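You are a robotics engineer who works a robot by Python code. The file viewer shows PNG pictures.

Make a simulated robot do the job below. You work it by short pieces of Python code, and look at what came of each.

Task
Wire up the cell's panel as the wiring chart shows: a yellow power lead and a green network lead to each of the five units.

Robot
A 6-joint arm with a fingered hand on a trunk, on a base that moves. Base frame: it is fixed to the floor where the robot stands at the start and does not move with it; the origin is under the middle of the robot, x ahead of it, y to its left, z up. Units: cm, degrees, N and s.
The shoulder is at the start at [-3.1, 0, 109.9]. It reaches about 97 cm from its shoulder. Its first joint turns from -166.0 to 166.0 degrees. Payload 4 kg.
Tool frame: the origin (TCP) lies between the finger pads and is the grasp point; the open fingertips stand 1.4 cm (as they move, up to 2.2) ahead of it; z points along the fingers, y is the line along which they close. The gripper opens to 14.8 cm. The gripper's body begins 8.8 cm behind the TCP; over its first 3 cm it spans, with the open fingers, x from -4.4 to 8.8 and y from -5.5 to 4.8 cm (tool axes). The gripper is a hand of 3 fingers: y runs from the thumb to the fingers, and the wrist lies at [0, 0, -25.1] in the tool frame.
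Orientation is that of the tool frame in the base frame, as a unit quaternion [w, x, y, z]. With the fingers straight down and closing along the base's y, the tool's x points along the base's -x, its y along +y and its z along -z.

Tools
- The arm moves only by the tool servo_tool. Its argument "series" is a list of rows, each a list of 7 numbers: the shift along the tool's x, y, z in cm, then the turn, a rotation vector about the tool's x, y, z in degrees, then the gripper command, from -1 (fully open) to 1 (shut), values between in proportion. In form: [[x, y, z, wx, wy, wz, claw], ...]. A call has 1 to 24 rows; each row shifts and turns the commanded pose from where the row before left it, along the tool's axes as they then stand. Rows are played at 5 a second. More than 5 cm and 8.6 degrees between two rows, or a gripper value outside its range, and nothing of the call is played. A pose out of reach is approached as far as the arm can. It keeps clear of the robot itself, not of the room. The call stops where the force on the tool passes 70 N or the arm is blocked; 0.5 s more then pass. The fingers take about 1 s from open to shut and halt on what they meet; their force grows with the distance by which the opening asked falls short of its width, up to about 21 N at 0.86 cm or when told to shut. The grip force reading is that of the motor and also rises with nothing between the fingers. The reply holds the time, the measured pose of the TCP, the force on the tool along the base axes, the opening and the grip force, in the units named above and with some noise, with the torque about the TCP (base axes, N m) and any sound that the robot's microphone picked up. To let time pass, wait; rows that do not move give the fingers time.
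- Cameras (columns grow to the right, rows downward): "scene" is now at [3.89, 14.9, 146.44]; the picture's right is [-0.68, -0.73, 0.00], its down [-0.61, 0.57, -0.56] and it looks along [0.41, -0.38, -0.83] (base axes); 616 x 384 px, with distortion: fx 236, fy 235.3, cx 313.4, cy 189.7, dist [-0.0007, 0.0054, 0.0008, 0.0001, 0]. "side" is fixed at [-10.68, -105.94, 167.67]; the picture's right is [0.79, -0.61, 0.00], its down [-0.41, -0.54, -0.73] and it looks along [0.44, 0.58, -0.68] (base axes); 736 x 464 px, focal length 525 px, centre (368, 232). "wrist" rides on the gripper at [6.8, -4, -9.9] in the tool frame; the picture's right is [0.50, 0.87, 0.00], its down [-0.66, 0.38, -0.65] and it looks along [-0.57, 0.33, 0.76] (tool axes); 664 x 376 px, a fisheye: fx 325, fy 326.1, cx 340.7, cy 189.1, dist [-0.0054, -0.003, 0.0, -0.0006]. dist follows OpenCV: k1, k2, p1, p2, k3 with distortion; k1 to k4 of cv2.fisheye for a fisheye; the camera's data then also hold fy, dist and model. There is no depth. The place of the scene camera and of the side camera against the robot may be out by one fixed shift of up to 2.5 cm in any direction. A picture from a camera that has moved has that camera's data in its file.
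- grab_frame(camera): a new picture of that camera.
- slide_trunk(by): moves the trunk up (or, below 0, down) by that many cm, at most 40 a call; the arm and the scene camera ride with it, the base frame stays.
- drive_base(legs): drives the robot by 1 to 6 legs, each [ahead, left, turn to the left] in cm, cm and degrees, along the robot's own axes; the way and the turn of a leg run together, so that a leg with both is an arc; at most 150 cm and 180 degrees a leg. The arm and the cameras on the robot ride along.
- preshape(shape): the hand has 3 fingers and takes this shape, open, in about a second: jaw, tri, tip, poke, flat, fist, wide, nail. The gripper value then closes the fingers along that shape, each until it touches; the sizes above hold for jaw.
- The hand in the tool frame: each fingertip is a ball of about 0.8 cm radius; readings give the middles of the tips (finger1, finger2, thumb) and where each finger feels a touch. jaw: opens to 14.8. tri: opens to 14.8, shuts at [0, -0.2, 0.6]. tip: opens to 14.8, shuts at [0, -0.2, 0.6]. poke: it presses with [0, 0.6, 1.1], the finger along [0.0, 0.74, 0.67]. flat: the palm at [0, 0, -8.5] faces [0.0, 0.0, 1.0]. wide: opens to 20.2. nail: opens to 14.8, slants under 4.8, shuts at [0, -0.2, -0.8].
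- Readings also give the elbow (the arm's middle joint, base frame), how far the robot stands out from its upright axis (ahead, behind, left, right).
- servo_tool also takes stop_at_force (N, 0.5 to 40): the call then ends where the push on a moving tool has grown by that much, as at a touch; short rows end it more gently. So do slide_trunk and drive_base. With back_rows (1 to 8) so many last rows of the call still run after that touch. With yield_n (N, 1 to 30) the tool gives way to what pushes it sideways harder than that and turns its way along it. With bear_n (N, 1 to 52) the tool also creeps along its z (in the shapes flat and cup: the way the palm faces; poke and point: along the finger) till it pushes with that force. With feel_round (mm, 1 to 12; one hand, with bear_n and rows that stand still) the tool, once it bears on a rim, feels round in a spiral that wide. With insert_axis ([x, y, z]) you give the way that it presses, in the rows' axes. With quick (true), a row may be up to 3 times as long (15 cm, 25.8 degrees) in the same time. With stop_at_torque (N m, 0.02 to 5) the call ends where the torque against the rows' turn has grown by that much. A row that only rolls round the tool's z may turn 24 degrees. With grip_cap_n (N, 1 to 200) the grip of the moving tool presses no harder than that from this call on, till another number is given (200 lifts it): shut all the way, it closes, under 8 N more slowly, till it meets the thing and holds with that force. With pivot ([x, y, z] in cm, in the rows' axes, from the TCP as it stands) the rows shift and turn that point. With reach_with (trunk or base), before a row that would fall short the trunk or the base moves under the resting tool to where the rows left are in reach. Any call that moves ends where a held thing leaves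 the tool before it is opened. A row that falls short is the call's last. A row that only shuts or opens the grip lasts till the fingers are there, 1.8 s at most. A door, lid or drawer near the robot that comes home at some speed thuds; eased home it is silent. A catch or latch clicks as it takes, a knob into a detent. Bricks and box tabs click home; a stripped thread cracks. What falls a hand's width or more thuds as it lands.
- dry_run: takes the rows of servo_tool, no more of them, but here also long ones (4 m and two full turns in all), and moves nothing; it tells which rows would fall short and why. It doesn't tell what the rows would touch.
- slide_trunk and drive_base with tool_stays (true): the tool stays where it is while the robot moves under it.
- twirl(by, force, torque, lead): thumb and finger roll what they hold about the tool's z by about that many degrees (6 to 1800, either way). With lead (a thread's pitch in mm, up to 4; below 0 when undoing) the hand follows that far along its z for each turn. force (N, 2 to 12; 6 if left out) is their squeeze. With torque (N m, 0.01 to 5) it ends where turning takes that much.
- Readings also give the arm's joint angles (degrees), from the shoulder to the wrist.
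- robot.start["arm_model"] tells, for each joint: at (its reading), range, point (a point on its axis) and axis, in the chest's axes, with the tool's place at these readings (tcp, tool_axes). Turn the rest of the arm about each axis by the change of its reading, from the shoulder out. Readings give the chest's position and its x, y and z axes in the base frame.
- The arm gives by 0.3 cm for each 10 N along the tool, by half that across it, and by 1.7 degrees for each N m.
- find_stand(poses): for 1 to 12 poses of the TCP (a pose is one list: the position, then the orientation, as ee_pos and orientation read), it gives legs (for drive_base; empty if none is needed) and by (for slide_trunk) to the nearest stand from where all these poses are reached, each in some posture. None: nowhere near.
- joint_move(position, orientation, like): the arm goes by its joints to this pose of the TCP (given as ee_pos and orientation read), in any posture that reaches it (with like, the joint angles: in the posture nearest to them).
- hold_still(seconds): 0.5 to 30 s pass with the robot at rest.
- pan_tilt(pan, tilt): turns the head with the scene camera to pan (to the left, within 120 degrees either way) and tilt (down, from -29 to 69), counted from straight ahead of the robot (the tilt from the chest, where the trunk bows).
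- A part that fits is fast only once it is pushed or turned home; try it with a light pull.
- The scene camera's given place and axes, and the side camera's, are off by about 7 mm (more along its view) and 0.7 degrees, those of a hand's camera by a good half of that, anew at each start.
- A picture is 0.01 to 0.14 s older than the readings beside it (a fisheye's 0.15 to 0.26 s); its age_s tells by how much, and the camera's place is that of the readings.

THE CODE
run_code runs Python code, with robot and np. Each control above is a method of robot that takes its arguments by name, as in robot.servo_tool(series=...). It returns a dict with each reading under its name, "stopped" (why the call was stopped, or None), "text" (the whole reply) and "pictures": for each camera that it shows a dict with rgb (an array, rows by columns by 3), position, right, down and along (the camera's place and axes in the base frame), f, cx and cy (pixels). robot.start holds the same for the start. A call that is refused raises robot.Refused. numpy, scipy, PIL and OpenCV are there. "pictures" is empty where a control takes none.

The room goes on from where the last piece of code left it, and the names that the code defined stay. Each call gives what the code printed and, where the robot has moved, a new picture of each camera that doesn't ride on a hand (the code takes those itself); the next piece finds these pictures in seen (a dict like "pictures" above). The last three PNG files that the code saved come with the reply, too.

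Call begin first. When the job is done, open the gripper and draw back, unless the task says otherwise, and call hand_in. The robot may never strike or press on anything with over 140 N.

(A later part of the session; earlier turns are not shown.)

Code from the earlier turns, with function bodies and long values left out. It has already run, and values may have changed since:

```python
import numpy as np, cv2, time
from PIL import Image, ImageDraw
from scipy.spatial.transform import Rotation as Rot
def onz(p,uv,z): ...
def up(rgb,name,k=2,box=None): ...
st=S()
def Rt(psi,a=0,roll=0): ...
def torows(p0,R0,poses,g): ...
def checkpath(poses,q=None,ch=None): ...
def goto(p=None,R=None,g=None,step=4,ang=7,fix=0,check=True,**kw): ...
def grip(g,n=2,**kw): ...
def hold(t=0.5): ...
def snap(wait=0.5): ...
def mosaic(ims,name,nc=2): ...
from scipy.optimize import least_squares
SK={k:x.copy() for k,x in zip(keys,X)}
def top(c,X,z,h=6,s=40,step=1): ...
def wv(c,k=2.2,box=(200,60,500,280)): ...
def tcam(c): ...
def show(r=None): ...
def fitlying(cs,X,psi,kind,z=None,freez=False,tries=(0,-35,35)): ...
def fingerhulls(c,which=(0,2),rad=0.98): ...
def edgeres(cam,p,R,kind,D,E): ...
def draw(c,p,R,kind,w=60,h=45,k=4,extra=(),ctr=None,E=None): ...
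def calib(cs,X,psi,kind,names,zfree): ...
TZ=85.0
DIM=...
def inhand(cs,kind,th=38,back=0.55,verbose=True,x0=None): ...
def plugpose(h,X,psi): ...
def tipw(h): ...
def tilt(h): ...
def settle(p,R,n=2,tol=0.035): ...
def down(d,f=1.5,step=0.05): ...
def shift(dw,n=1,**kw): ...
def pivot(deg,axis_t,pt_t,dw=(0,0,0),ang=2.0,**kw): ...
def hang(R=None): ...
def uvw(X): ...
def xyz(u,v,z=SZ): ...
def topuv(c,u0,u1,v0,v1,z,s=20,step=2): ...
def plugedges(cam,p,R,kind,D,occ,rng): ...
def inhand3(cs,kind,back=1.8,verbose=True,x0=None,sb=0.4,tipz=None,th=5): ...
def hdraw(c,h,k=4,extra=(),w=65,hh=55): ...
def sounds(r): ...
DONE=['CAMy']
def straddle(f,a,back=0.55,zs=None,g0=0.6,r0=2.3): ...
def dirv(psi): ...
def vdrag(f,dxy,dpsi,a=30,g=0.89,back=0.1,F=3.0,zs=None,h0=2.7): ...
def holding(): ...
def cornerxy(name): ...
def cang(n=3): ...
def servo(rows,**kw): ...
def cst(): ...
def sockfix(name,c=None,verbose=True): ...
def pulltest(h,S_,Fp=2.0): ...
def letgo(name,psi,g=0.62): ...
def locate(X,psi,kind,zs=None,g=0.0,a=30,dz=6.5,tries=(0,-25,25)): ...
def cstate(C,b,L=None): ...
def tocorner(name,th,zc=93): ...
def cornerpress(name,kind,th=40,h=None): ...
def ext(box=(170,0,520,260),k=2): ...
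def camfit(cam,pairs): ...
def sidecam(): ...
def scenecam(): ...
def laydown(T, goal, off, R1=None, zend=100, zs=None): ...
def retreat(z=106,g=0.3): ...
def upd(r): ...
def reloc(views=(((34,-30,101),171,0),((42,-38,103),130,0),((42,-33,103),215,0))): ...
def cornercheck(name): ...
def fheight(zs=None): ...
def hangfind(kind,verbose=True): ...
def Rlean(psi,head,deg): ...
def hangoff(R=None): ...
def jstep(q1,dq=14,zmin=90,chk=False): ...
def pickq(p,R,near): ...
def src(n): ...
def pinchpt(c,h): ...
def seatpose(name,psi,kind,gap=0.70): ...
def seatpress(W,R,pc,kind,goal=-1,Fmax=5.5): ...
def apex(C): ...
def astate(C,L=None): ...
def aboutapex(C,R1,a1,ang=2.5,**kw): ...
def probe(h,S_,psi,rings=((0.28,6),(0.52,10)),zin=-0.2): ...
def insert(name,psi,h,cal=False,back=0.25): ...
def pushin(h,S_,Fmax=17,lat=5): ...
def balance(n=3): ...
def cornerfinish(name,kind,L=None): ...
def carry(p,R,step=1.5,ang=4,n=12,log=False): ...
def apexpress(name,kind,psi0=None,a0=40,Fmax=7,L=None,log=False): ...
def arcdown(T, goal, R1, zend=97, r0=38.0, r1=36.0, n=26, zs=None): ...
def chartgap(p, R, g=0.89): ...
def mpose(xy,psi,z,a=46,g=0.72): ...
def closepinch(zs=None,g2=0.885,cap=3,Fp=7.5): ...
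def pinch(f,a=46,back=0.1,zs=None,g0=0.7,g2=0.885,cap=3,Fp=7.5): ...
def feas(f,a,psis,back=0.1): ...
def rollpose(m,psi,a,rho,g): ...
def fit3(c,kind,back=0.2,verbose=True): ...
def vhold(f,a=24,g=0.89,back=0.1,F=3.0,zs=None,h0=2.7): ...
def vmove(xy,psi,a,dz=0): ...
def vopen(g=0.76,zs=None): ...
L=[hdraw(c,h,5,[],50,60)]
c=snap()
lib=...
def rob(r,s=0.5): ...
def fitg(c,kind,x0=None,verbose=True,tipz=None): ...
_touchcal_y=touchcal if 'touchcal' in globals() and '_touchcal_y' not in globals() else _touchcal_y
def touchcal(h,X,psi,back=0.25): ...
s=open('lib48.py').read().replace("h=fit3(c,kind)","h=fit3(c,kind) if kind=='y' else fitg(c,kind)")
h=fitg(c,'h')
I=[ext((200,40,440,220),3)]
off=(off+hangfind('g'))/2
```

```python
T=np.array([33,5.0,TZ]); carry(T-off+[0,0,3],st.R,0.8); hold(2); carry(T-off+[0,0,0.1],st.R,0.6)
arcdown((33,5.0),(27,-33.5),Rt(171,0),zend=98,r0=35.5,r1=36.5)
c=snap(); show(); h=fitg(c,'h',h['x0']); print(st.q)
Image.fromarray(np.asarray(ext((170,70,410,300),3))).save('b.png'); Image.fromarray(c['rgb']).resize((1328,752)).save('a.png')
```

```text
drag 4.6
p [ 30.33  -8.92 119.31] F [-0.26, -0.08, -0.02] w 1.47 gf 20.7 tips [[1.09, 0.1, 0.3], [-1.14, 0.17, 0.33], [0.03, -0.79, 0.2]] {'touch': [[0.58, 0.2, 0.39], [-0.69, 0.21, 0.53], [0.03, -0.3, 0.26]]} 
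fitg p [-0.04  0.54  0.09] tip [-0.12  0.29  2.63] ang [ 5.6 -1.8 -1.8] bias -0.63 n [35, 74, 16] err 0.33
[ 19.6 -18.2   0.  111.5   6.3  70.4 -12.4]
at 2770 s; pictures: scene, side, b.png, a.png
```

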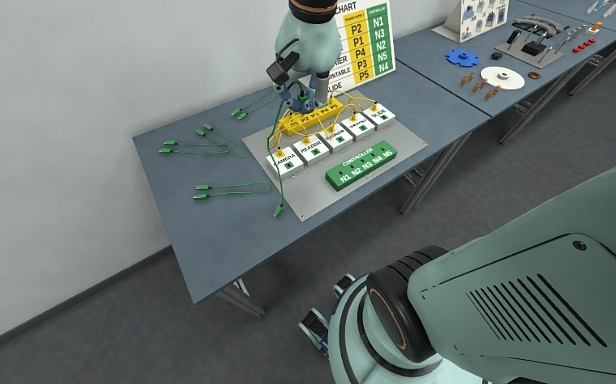

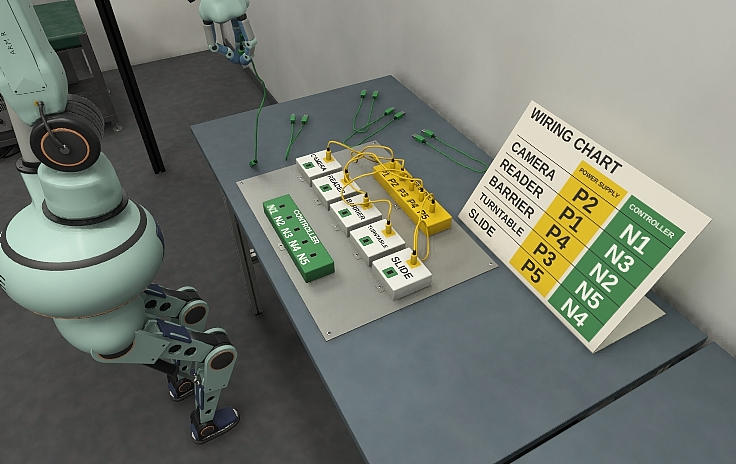

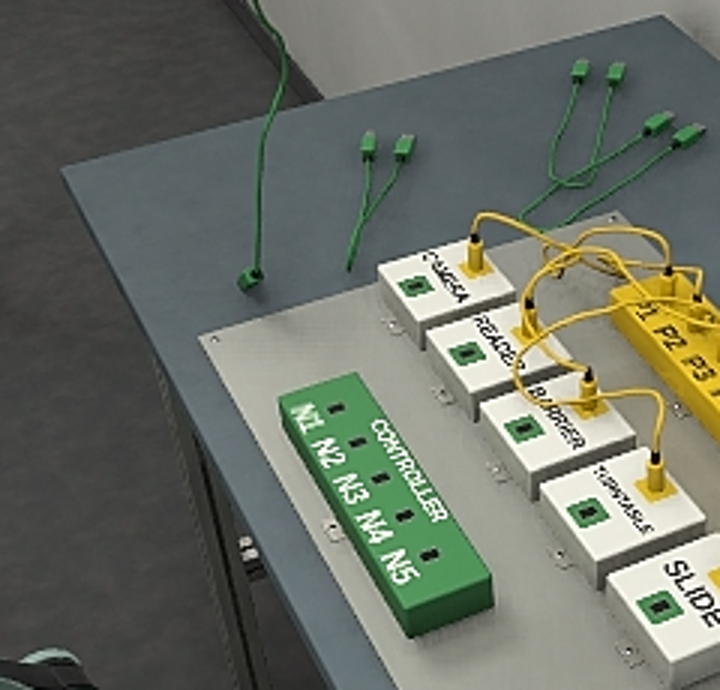

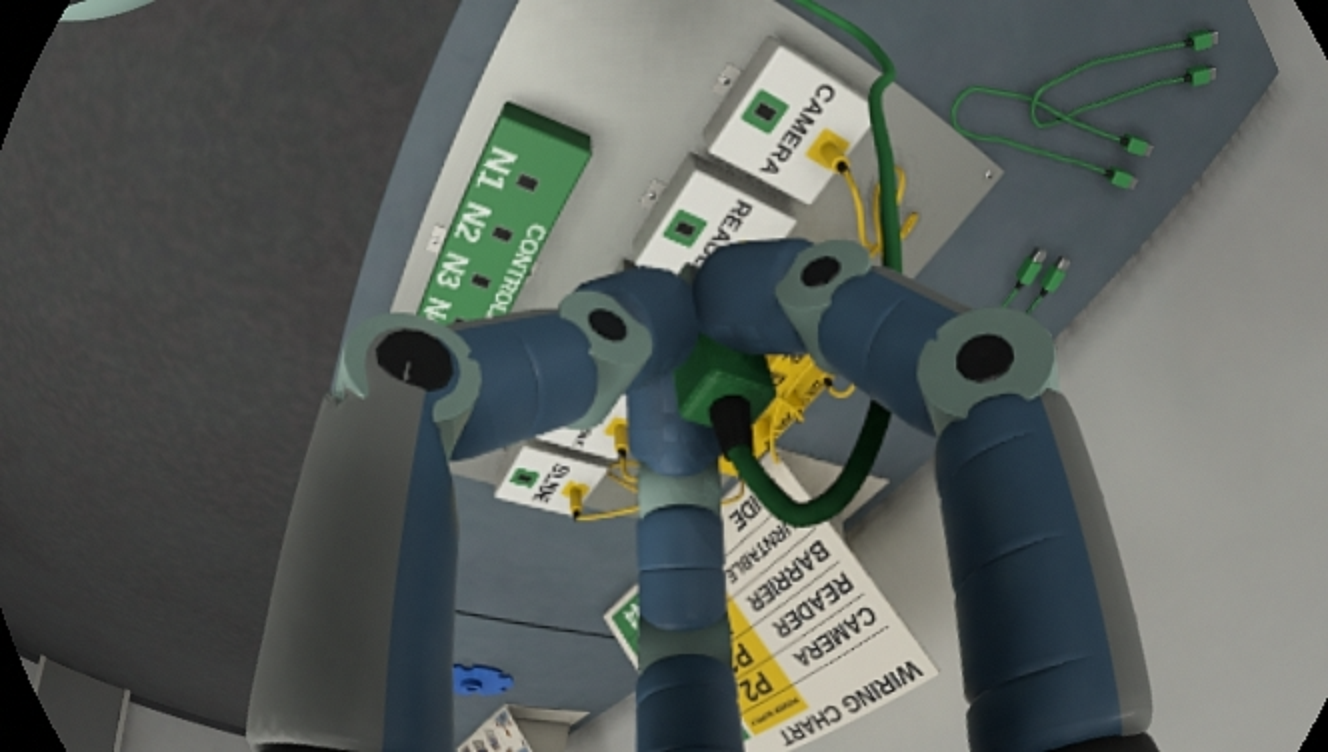

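```python
ps=[]; T=np.array([31,0.5,85.6]); G=np.array([27,-33.5,98])
for k in range(1,17):
    s_=k/16; ps.append((st.p+(G-st.p)*np.array([s_,np.sin(s_*np.pi/2)*.7+.3*s_,(1-np.cos(s_*np.pi/2))*.7+.3*s_]),st.R@Rot.from_rotvec(Rot.from_matrix(st.R.T@Rt(171,0)).as_rotvec()*s_).as_matrix()))
rows=torows(st.p,st.R,ps,st.g); print(robot.dry_run(series=rows)['text']); print(checkpath(ps)); print([round(float(np.linalg.norm(p-T)),1) for p,_ in ps])
```

```text
would fall short: row 1, 2, 3, 4, 5, 6, 7, 8, 9, 10, 11, 12, 13, 14, 15, 16 (row 1: the arm would meet the robot's body; short by 2.2 cm and 1.0 degrees; another posture of the arm reaches the last pose; with reach_with the robot looks for a place from which the rows are in reach)
fingertips at the last pose, as now bent (base frame): [[27.2, -32.3, 97.7], [26.9, -34.5, 97.7], [26.1, -33.3, 97.8]]
(np.float64(35.83115949874633), np.float64(4.382837593534669), array([ 49.25,  15.91,   0.  , 109.91,   8.95,  48.81, -46.06]))
[35.2, 35.4, 35.6, 35.8, 36.0, 36.1, 36.3, 36.4, 36.6, 36.7, 36.7, 36.7, 36.7, 36.7, 36.6, 36.4]
at 2770 s; pictures: scene, side
```

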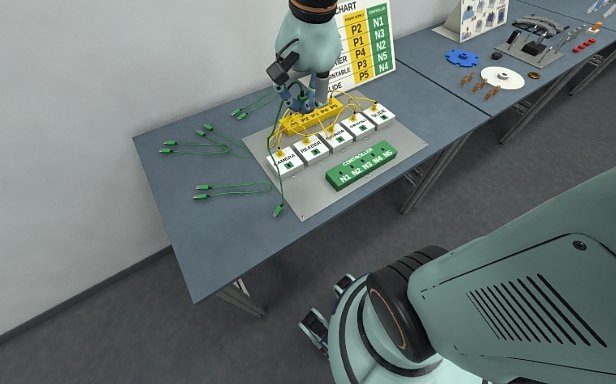

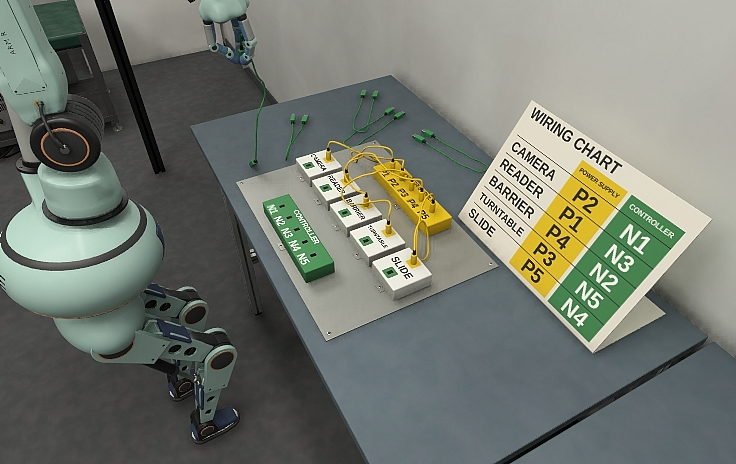

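```python
lib=r'''
def runposes(ps,**kw):
    m,j,q=checkpath(ps)
    if m<0 or j>35: raise Exception('path infeasible m=%.1f jump=%.1f'%(m,j))
    rows=torows(st.p,st.R,ps,st.g)
    for i in range(0,len(rows),24):
        t=robot.dry_run(series=rows[i:i+24])['text']
        if 'would fall short' in t: raise Exception(t[:260])
        r=servo(rows[i:i+24],**kw)
        if r['stopped']: return r
    if np.linalg.norm(st.p-ps[-1][0])>1: raise Exception('ended short by %.1f'%np.linalg.norm(st.p-ps[-1][0]))
    return r
def arcdown(T,goal,R1,zend=97,r0=38.0,r1=36.0,n=24,zs=None):
    zs=(zs or TZ)+0.6; T=np.array([T[0],T[1],zs]); G=np.array([goal[0],goal[1],zend]); d=G-T; d[2]=0; D=np.linalg.norm(d); d/=D
    f1=np.arcsin((zend-zs)/r1); drag=D-r1*np.cos(f1); p0=st.p.copy(); R0=st.R.copy(); w=Rot.from_matrix(R0.T@R1).as_rotvec(); ps=[]
    e0=p0-(T+[0,0,r0])
    for k in range(1,n+1):
        s_=k/n; f_=np.pi/2+(f1-np.pi/2)*s_; r=r0+(r1-r0)*min(1,s_*2)
        ps.append((T+d*(drag*min(1,s_*1.5)+r*np.cos(f_))+[0,0,r*np.sin(f_)]+e0*max(0,1-s_*3),R0@Rot.from_rotvec(w*s_).as_matrix()))
    print('drag %.1f'%drag); runposes(ps)
'''
open('lib54.py','w').write(lib); exec(lib)
carry((31,-9,119),Rlean(171,180,8),1,3); print(st.q); ps=[]
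for k in range(1,19):
    s_=k/18; ps.append((st.p+(G-st.p)*np.array([s_,np.sin(s_*np.pi/2)*.6+.4*s_,(1-np.cos(s_*np.pi/2))*.6+.4*s_]),st.R@Rot.from_rotvec(Rot.from_matrix(st.R.T@Rt(171,0)).as_rotvec()*s_).as_matrix()))
runposes(ps); c=snap(); show(); h=fitg(c,'h',h['x0']); print(st.q)
Image.fromarray(np.asarray(ext((170,70,410,300),3))).save('b.png'); Image.fromarray(c['rgb']).resize((1328,752)).save('a.png')
```

```text
[ 15.4  -6.8   0.  100.    0.4  85.8  -6.6]
p [ 26.88 -33.47  98.09] F [0.23, -0.37, -0.5] w 1.46 gf 21.0 tips [[1.09, 0.1, 0.3], [-1.14, 0.17, 0.33], [0.03, -0.79, 0.2]] {'touch': [[0.6, 0.16, 0.4], [-0.72, 0.26, 0.52], [-0.05, -0.15, 0.29]]} 
fitg p [-0.03  0.58  0.09] tip [-0.12  0.28  2.61] ang [ 6.7 -2.1 -1.2] bias -0.61 n [36, 77, 16] err 0.29
[ 49.3  15.8   0.  109.9   8.8  49.1 -45.9]
at 2777 s; pictures: scene, side, b.png, a.png
```

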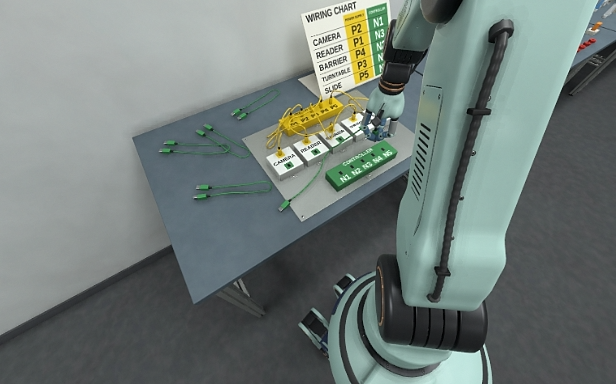

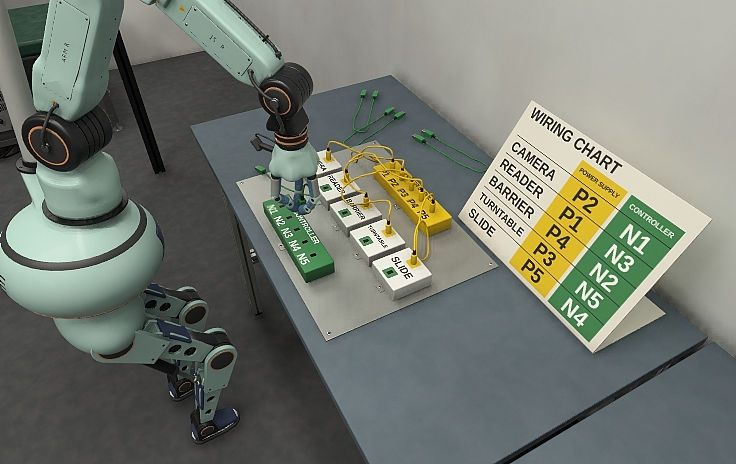

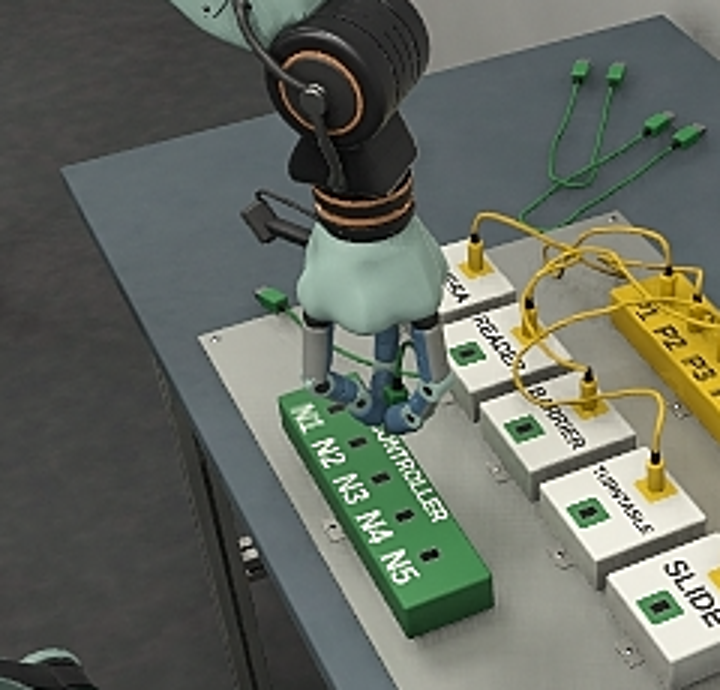

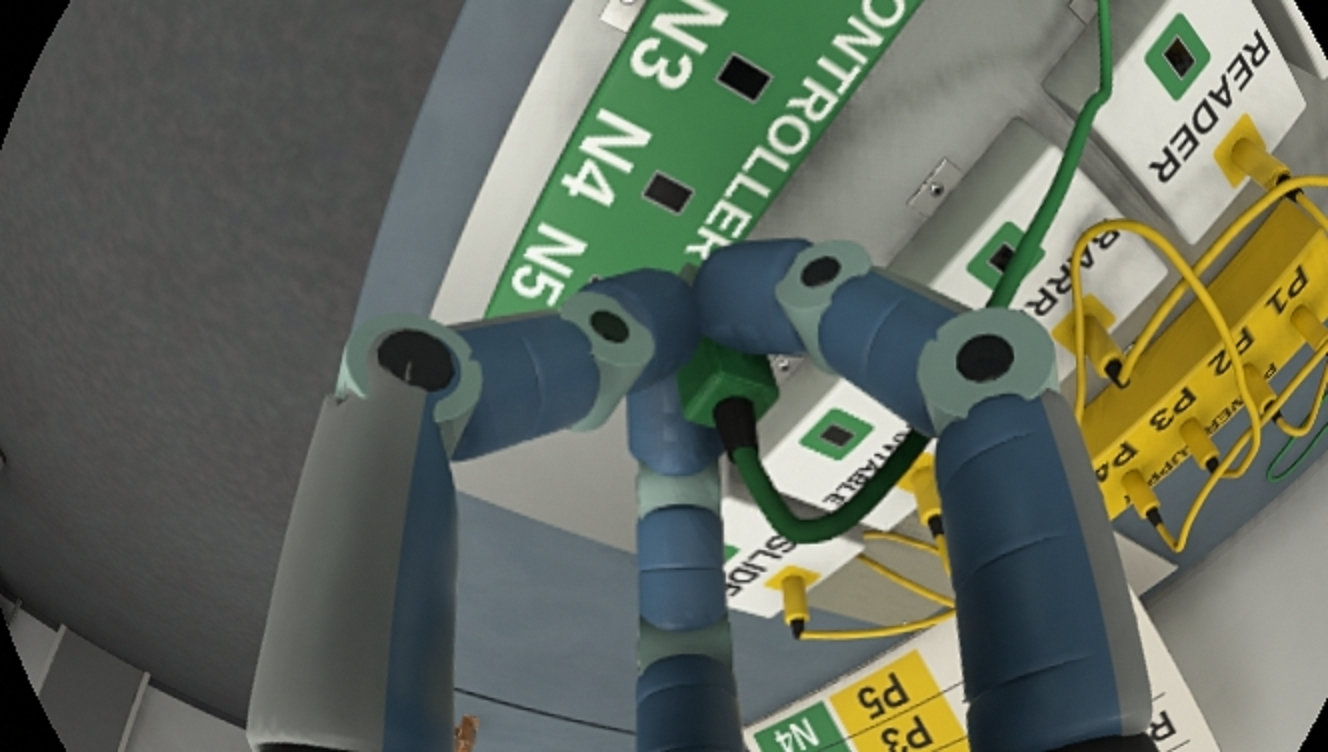

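```python
lib=r'''
def findsock(name,psi,h,c0,cal=True,rings=((0.22,6),(0.42,10))):
    S_=SK[name].copy(); kind=h['kind']
    p,R=plugpose(h,S_+[0,0,2.2],psi); carry(p,R,1.5,4); d,c=sockfix(name); st.L=[hdraw(c,h,3,[SK[name]])]
    if d is not None and np.linalg.norm(d)<0.35: S_=S_+0.7*d
    if cal:
        X=S_+dirv(81)*1.35; p,R=plugpose(h,X+[0,0,0.8],psi); goto(p,R,step=1,ang=3); hold()
        down(1.6,1.5,0.06); hold(); F=st.r['mean force'][2]; dz=tipw(h)[2]-X[2]
        n=st.R.T@np.array([0,0,-1.]); dd=st.p[2]-X[2]+0.025*max(F,0); print('touch dz %.2f F %.1f'%(dz,F)); shift([0,0,0.6],2)
        h=fitg(c0,kind,h['x0'],tipz=(n,dd))
    S2=probe(h,S_,psi,rings); st.L.append(hdraw(snap(),h,3,[SK[name]])); mosaic(st.L,'a.png',2)
    return h,S2
'''
open('lib55.py','w').write(lib); exec(lib)
grip(1.0,2,grip_cap_n=11); c=snap(); show(); h=fitg(c,'h',h['x0']); c0=c
h,S2=findsock('N4',171,h,c0); show()
```

```text
p [ 26.88 -33.47  98.09] F [-0.08, 0.13, -0.18] w 1.26 gf 10.8 tips [[1.05, 0.18, 0.33], [-1.1, 0.21, 0.42], [-0.1, -0.82, 0.34]] {'touch': [[0.63, 0.18, 0.39], [-0.74, 0.21, 0.45], [0.05, -0.17, 0.51]]} 
fitg p [-0.03  0.57  0.15] tip [-0.12  0.33  2.68] ang [ 5.4 -1.9 -1.4] bias -0.64 n [37, 76, 16] err 0.29
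socket not seen
touch dz 0.07 F 0.7
fitg p [-0.05  0.58  0.23] tip [-0.07  0.29  2.75] ang [ 6.6 -0.3 -2.6] bias -0.49 n [36, 75, 15] err 0.30
probe [0. 0.] z -0.29 [0.35, -0.22, 0.39]
p [ 25.92 -34.48  91.21] F [0.21, -0.07, 0.23] w 1.27 gf 11.1 tips [[1.05, 0.07, 0.46], [-1.01, 0.21, 0.37], [0.0, -0.91, 0.33]] {'touch': [[0.61, 0.19, 0.45], [-0.6, 0.21, 0.4], [-0.01, -0.32, 0.46]]}
at 2793 s; pictures: scene, side, a.png
```

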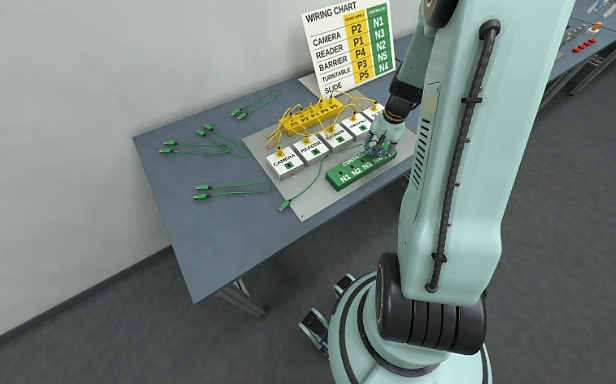

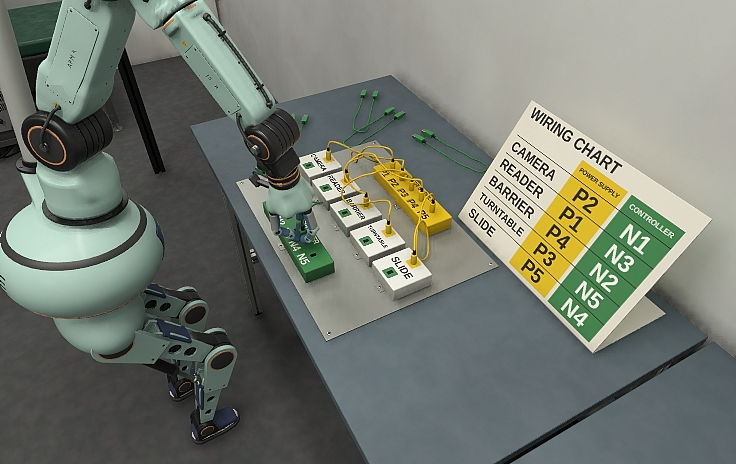

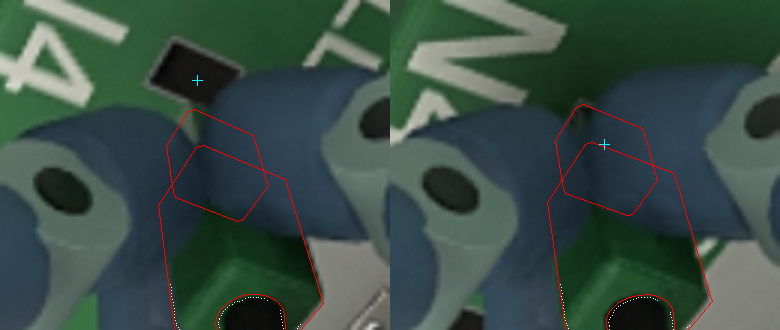

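```python
hold(); print(st.p,st.r['mean force'],st.r['opening'],st.r.get('grip force')); print(tipw(h)-S2, S2-SK['N4'])
c=snap(); mosaic([hdraw(c,h,3,[SK['N4']])],'a.png',1); show(c,'b.png')
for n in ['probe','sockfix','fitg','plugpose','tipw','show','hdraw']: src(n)
print(DIM)
```

```text
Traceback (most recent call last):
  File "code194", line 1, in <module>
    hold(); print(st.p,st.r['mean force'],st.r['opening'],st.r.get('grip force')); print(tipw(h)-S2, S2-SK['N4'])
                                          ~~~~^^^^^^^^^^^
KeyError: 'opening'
at 2794 s; pictures: scene, side
```

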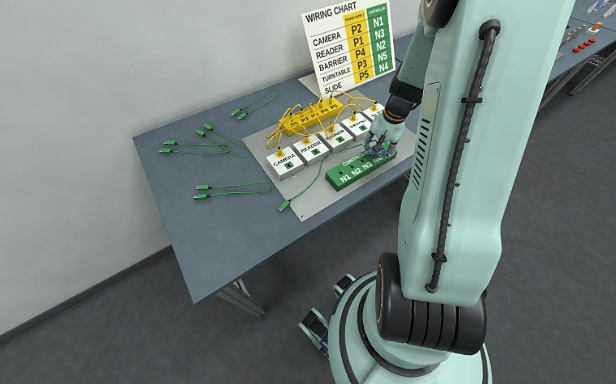

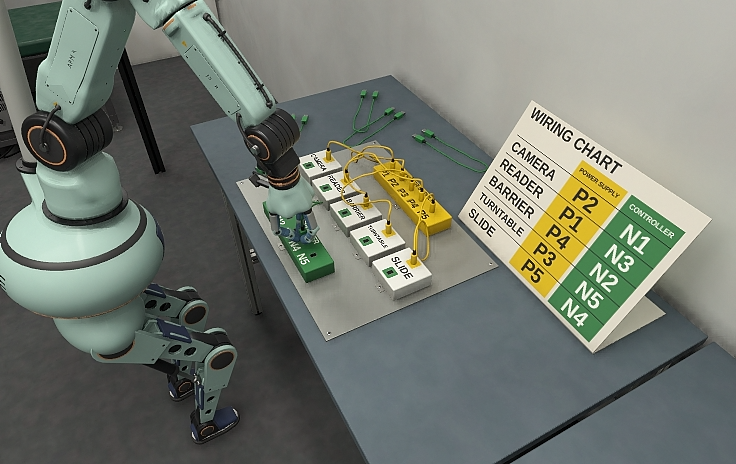

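```python
print(st.r.keys()); print(st.r['text']); print(tipw(h)-S2, S2-SK['N4'])
c=snap(); mosaic([hdraw(c,h,3,[SK['N4']])],'a.png',1)
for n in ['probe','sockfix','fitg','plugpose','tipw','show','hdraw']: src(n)
print(DIM)
```

```text
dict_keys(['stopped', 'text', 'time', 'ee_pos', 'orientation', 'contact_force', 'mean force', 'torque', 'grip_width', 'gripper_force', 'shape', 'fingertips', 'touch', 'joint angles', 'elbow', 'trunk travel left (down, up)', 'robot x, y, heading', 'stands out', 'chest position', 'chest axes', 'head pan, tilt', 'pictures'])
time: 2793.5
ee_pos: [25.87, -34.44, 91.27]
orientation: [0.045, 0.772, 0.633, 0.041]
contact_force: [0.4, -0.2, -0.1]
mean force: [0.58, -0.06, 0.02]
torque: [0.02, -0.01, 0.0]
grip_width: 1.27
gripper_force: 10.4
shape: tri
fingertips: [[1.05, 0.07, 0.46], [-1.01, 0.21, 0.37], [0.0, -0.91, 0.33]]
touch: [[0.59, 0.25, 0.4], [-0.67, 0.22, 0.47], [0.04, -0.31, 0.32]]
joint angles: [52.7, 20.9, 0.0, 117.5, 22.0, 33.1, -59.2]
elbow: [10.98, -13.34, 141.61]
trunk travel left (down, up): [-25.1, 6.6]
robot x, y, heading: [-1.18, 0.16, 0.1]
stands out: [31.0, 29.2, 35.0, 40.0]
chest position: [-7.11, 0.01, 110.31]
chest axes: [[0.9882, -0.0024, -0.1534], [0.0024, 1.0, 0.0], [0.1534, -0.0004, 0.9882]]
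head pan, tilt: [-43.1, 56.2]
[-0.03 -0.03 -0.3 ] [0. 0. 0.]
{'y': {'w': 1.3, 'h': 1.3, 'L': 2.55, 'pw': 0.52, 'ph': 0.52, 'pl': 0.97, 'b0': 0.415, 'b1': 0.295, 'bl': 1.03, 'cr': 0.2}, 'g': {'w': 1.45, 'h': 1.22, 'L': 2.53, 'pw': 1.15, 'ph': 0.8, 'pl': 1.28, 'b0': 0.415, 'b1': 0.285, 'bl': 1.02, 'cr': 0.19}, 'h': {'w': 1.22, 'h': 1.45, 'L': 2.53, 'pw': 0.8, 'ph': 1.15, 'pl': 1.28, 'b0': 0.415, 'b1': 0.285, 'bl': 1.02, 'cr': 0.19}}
at 2794 s; pictures: scene, side, a.png
```

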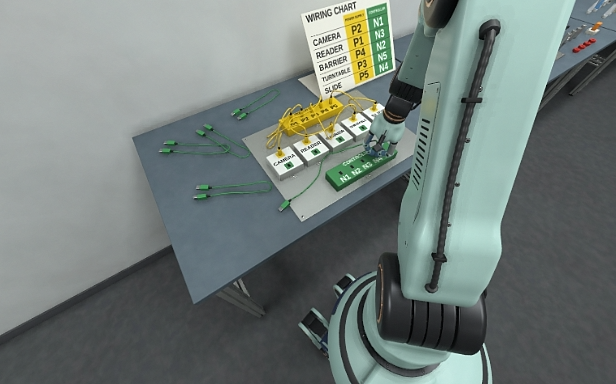

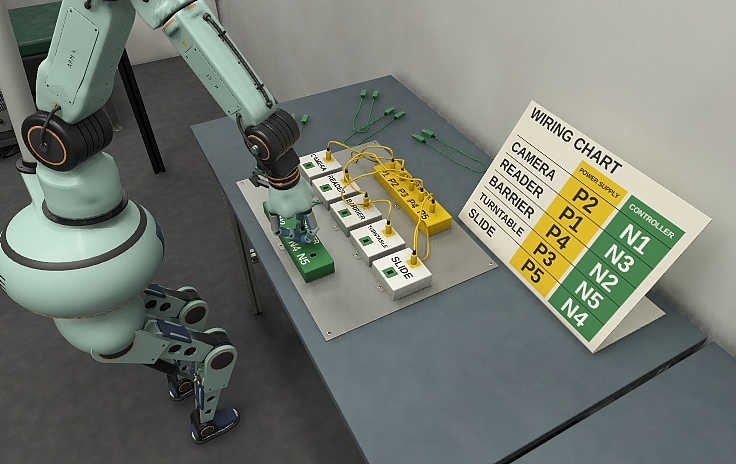

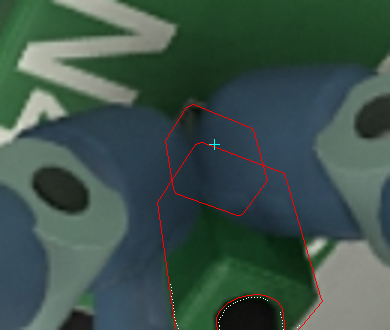

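```python
grip(1.0,2,grip_cap_n=21); ok,z=pushin(h,S2); c=snap(); mosaic([hdraw(c,h,3,[SK['N4']])],'a.png',1); print(st.r['grip_width'],st.r['fingertips'])
```

```text
first contact [ 0.   -0.08 -0.34] [0.7, -0.08, 0.22]
heard snap
[(-0.33, 2.1), (-0.45, 2.4), (-0.45, 3.8), (-0.64, 2.7), (-0.72, 3.1), (-0.8, 4.8), (-0.83, 5.9), (-0.82, 7.3), (-0.9, 8.0), (-0.94, 9.3), (-1.04, 10.0), (-1.22, 8.8), (-1.29, 8.9), (-1.36, 8.8), (-1.41, 10.3), (-1.43, 13.0)] F [0.43, 0.36, 13.02] ['snap']
1.22 [[1.12, 0.23, 0.27], [-1.08, 0.21, 0.39], [0.05, -0.71, 0.25]]
at 2814 s; pictures: scene, side, a.png
```

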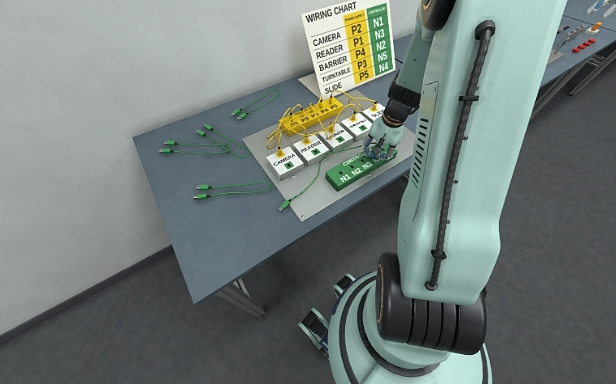

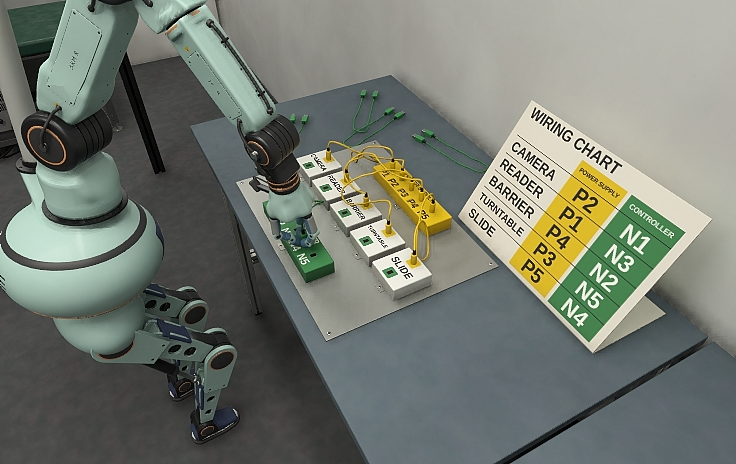

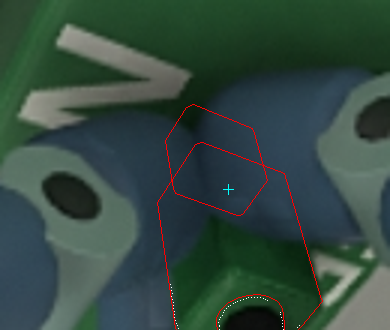

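```python
okp=pulltest(h,S2); print(okp)
if okp:
    L=letgo('N4',81); DONE.append('N4'); retreat(); L.append(draw(snap(),SK['N4']+[0,0,1.26],Rt(81),'g',65,55,4)); mosaic(L,'a.png',3)
```

```text
pull [-0.44, 1.11, -2.57] rise 0.13
True
retreat [ 25.88 -34.55 105.95] [0.29, 0.18, 0.15]
at 2830 s; pictures: scene, side, a.png
```

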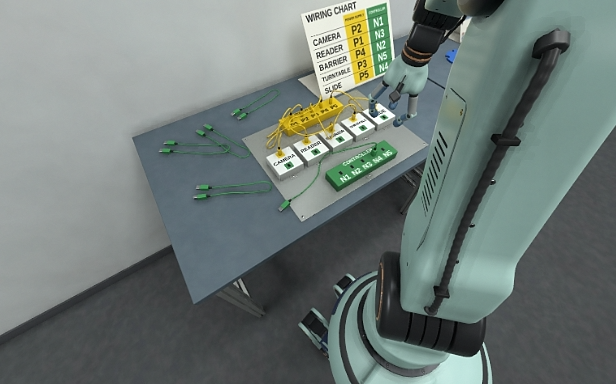

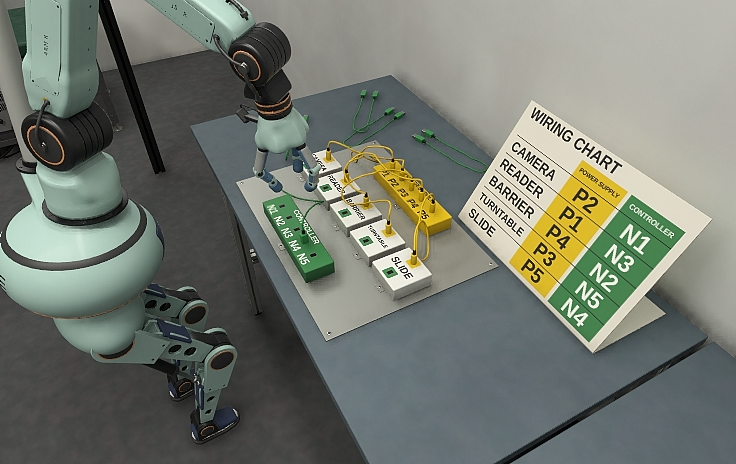

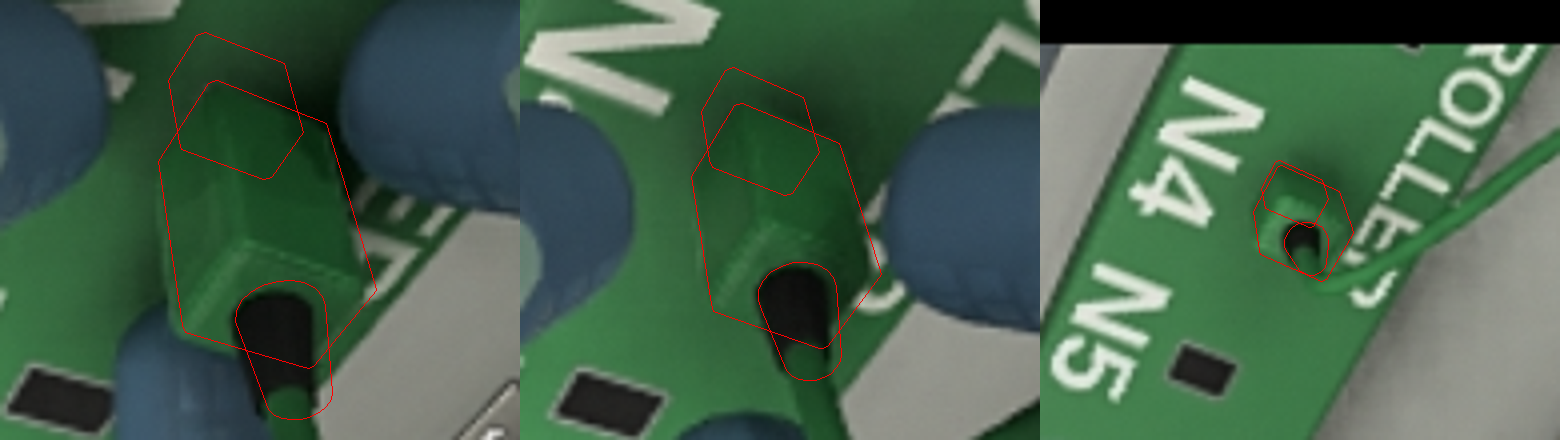

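```python
grip(0.0,2,grip_cap_n=21)
goto((30,-2,102),Rt(100,30),g=0.0)
X=onz(seen['scene'],(285,206),TZ+0.7)[0]; print(X)
c=snap(); mosaic([top(c,X,TZ+0.7,8,40)],'a.png',1); print(st.q)
```

```text
[33.96 -2.85 85.7 ]
[ 23.    4.5   0.  122.3  31.   66.4  38.7]
at 2834 s; pictures: scene, side, a.png
```

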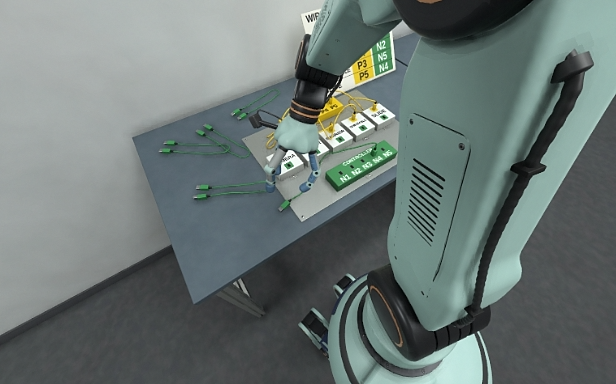

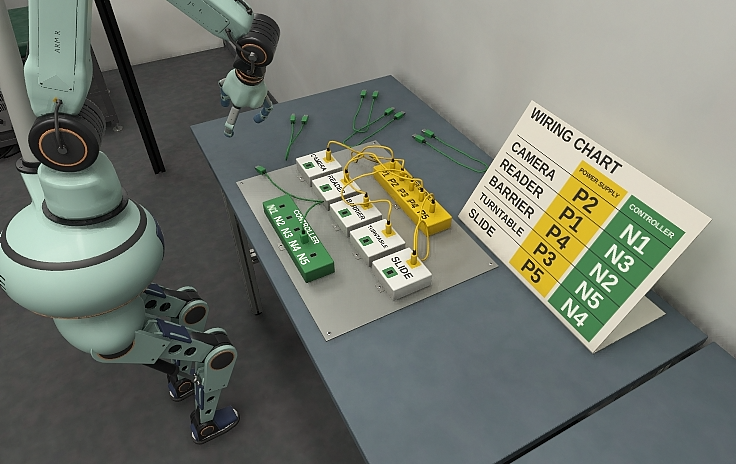

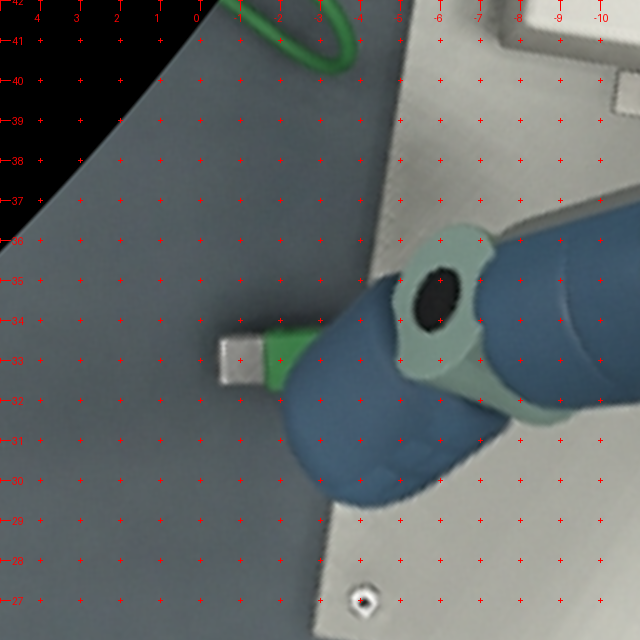

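```python
goto((33.0,-2.8,TZ+6.5),Rt(92,30),g=0.0); c=snap()
for k in 'gh':
    f=fitlying(c,(33,-2.8),92,k,z=TZ+0.85,freez=False); print(k,f['x'],f['err'],f['e90'])
mosaic([top(c,(33,-3),TZ+0.8,5,60)],'a.png',1); mosaic([wv(c,3)],'b.png',1)
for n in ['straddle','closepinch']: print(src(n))
```

```text
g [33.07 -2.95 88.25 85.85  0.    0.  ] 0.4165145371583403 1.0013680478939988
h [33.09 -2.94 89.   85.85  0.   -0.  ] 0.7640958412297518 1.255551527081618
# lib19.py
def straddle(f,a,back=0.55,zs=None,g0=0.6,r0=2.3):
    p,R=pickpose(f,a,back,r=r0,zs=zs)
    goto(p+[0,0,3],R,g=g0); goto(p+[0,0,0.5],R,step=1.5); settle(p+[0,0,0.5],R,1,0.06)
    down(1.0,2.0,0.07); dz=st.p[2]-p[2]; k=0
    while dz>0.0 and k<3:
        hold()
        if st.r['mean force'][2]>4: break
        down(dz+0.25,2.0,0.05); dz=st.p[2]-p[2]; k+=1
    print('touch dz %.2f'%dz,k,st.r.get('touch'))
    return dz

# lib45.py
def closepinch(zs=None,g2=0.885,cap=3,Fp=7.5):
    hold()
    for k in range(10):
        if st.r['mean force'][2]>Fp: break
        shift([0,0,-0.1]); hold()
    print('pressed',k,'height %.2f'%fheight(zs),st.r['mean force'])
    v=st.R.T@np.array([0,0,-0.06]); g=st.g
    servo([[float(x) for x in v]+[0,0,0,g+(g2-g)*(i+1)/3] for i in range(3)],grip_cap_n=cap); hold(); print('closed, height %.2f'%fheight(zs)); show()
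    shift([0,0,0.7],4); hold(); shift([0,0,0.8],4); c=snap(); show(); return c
at 2835 s; pictures: scene, side, a.png, b.png
```

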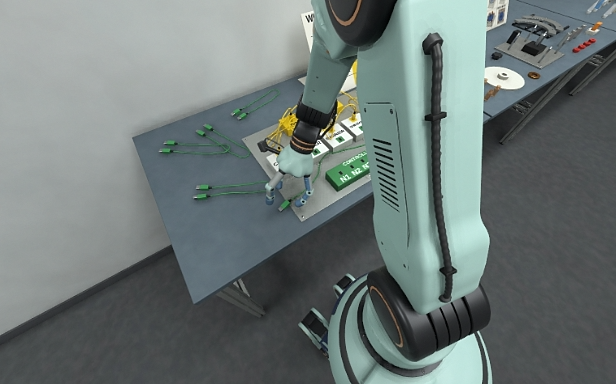

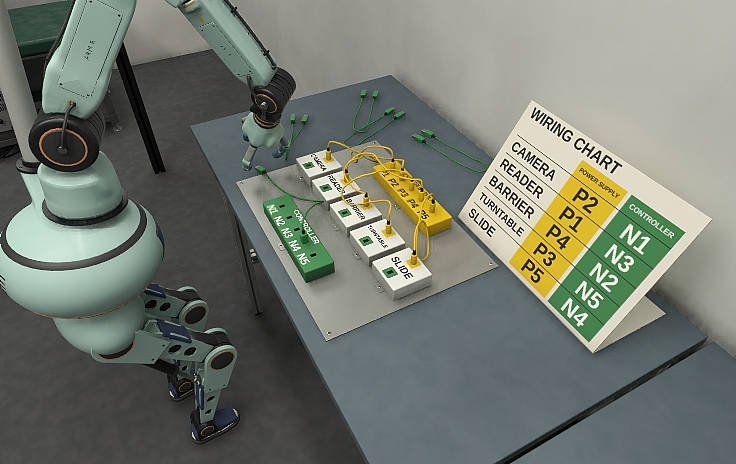

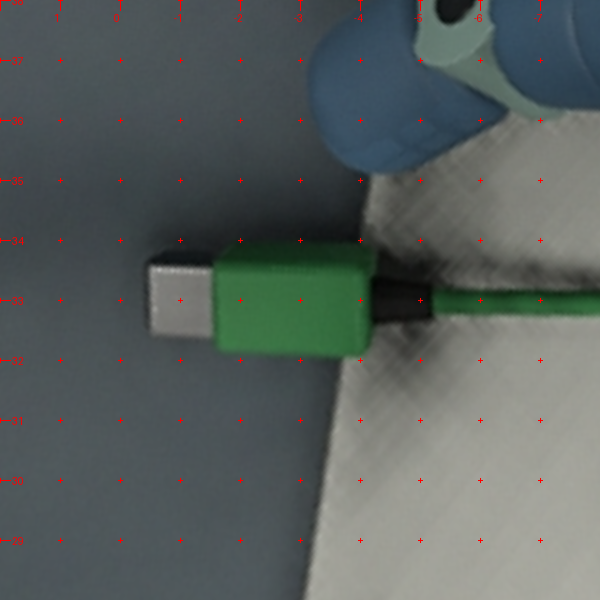

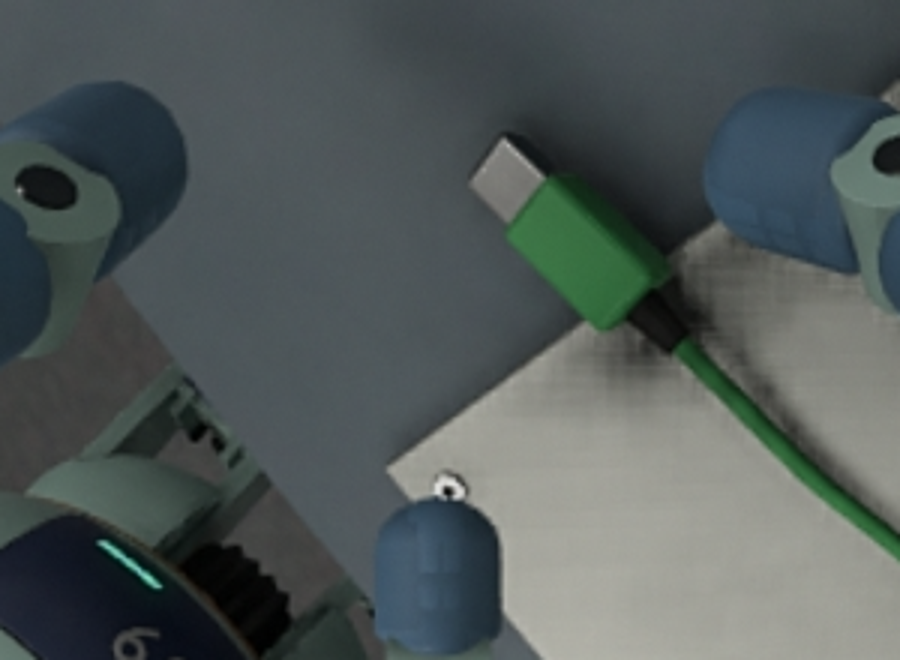

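```python
f=fitlying(c,(33,-2.8),90,'g',z=TZ+0.82); print(f['x'],f['err'])
f['psi']=88.0
f2,p,R=feas(f,46,[88.0],0.0)
c=pinch(f,46,back=0.0,zs=TZ+0.08,g0=0.66,g2=0.855,cap=4,Fp=2.0)
hh=inhand(c,'g',46,0.1); mosaic([hdraw(c,hh,4)],'a.png',1)
```

```text
[33.06 -2.95 88.25 85.82  0.    0.  ] 0.39034894146016086
88.0 [24.  2.] [26.  1.] [ 29.  33.   0. 121.  53.  60.  17.]
touch dz -0.16 0 [None, [-2.19, 1.84, 0.47], None]
pressed 0 height 0.85 [0.77, 0.82, 2.62]
closed, height 0.93
p [33.01 -2.68 86.8 ] F [0.02, -0.08, 0.06] w 2.03 gf 4.5 tips [[1.49, 0.57, 0.5], [-1.41, 0.67, 0.5], [0.06, -1.65, 0.4]] {'touch': [[0.67, 0.63, 0.5], [-0.83, 0.59, 0.46], None]} 
p [33.01 -2.65 88.2 ] F [-0.48, -0.33, -0.03] w 2.03 gf 3.7 tips [[1.49, 0.57, 0.5], [-1.41, 0.67, 0.5], [0.06, -1.65, 0.4]] {'touch': [[0.67, 0.6, 0.5], [-0.75, 0.67, 0.58], None]} 
inhand tip [ 0.12 -1.03  2.48] ang [42.6  2.9  0.6] fing [ 0.05 -0.12 -0.03] n [95, 57, 11] err 0.19
at 2857 s; pictures: scene, side, a.png
```

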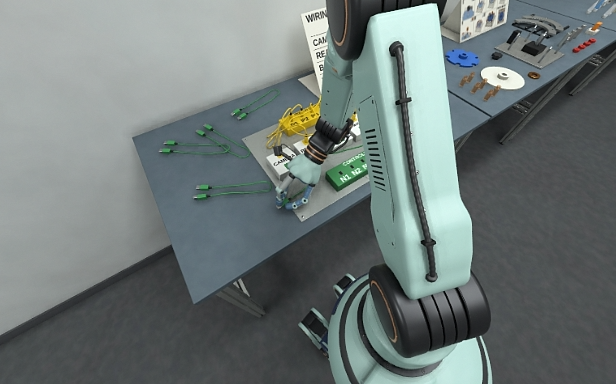

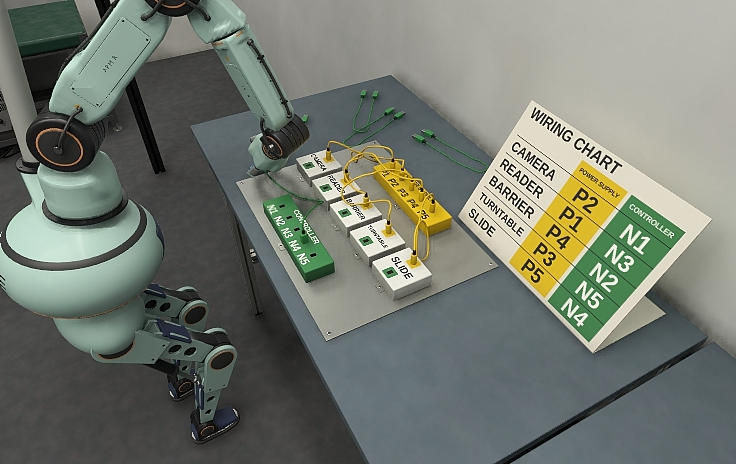

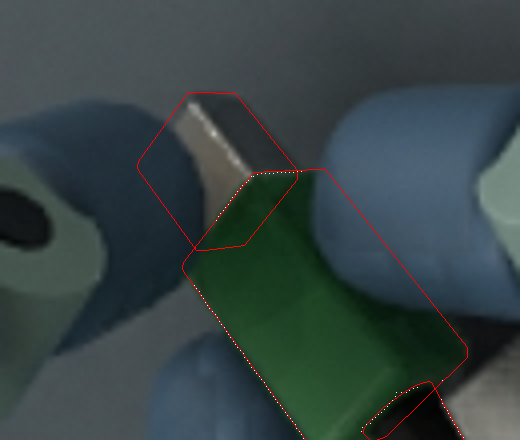

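```python
st.th=43
carry(st.p+[0.5,-1.0,4.8],Rt(95,40),0.8,3,8,'g')
C,_=cornerxy('CAM_FL'); print(C); R=Rt(126,30); print(C-R@np.array([0,2.9,2.3]))
L=[]; h=apexpress('CAM_FL','g',126,a0=30,L=L,ease=3); grip(1.0,2,grip_cap_n=11); show()
```

```text
at [33.4 -3.7 93.1] th 48 yaw 4 off 0.12 back 0.03 w 2.03 gf 4.4
[40.9  -7.39 88.8 ]
[40.1  -6.29 92.24]
apex [0.   1.51 0.88] Ftool [0.08 0.23 0.03] [True, True, False] 2.03 tips [1.49 0.57 0.5 ] [ 0.06 -1.65  0.4 ]
apex [0.   1.51 0.88] Ftool [ 0.02 -0.28  0.15] [True, True, False] 2.16 tips [1.49 0.57 0.5 ] [ 0.05 -1.73  0.45]
apex [-0.1   1.25  0.51] Ftool [-0.24 -1.64 -0.48] [True, True, False] 2.2 tips [1.42 0.62 0.44] [ 0.05 -1.73  0.45]
apex [-0.    0.9   0.37] Ftool [-0.16 -1.24 -0.26] [True, True, False] 2.13 tips [1.34 0.56 0.54] [ 0.05 -1.73  0.45]
apex [0.06 0.71 0.31] Ftool [ 0.13 -1.52 -0.1 ] [True, True, True] 2.12 tips [1.34 0.56 0.54] [ 0.01 -1.71  0.48]
apex [-0.03  0.4   0.36] Ftool [-0.34 -1.14  0.18] [True, True, True] 1.97 tips [1.32 0.67 0.5 ] [ 0.04 -1.7   0.47]
out -0.25 side -0.08 z 3.32 Fb 1.4 Fz -0.1 [True, True, True] 1.98
out -0.08 side 0.08 z 2.78 Fb 1.4 Fz 0.6 [True, True, True] 1.97
balance (array([ 0.06, -0.2 ]), array([1.33, 1.33, 1.7 ]))
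p [40.   -6.22 94.52] F [-0.36, 0.17, 0.21] w 1.25 gf 14.1 tips [[0.75, 0.75, 0.41], [-0.11, -0.04, -0.04], [-0.09, -1.08, 0.4]] {'touch': [[0.57, 0.39, 0.73], [0.31, -0.02, 0.48], [0.26, -0.82, 0.63]]} 
balance (array([ 0.37, -0.25]), array([1.06, 0.12, 1.08]))
fitg p [0.4  0.04 1.05] tip [ 0.44 -0.72  3.49] ang [ 16.9   3.4 -16.4] bias 0.90 n [79, 21, 5] err 0.35
p [40.04 -6.23 94.52] F [-0.18, -0.21, -0.19] w 1.15 gf 8.2 tips [[0.75, 0.75, 0.41], [-0.14, -0.04, -0.05], [0.03, -1.18, 0.44]] {'touch': [[0.51, 0.35, 0.68], [0.15, -0.05, 0.38], [0.05, -0.79, 0.42]]}
at 2889 s; pictures: scene, side, a.png
```

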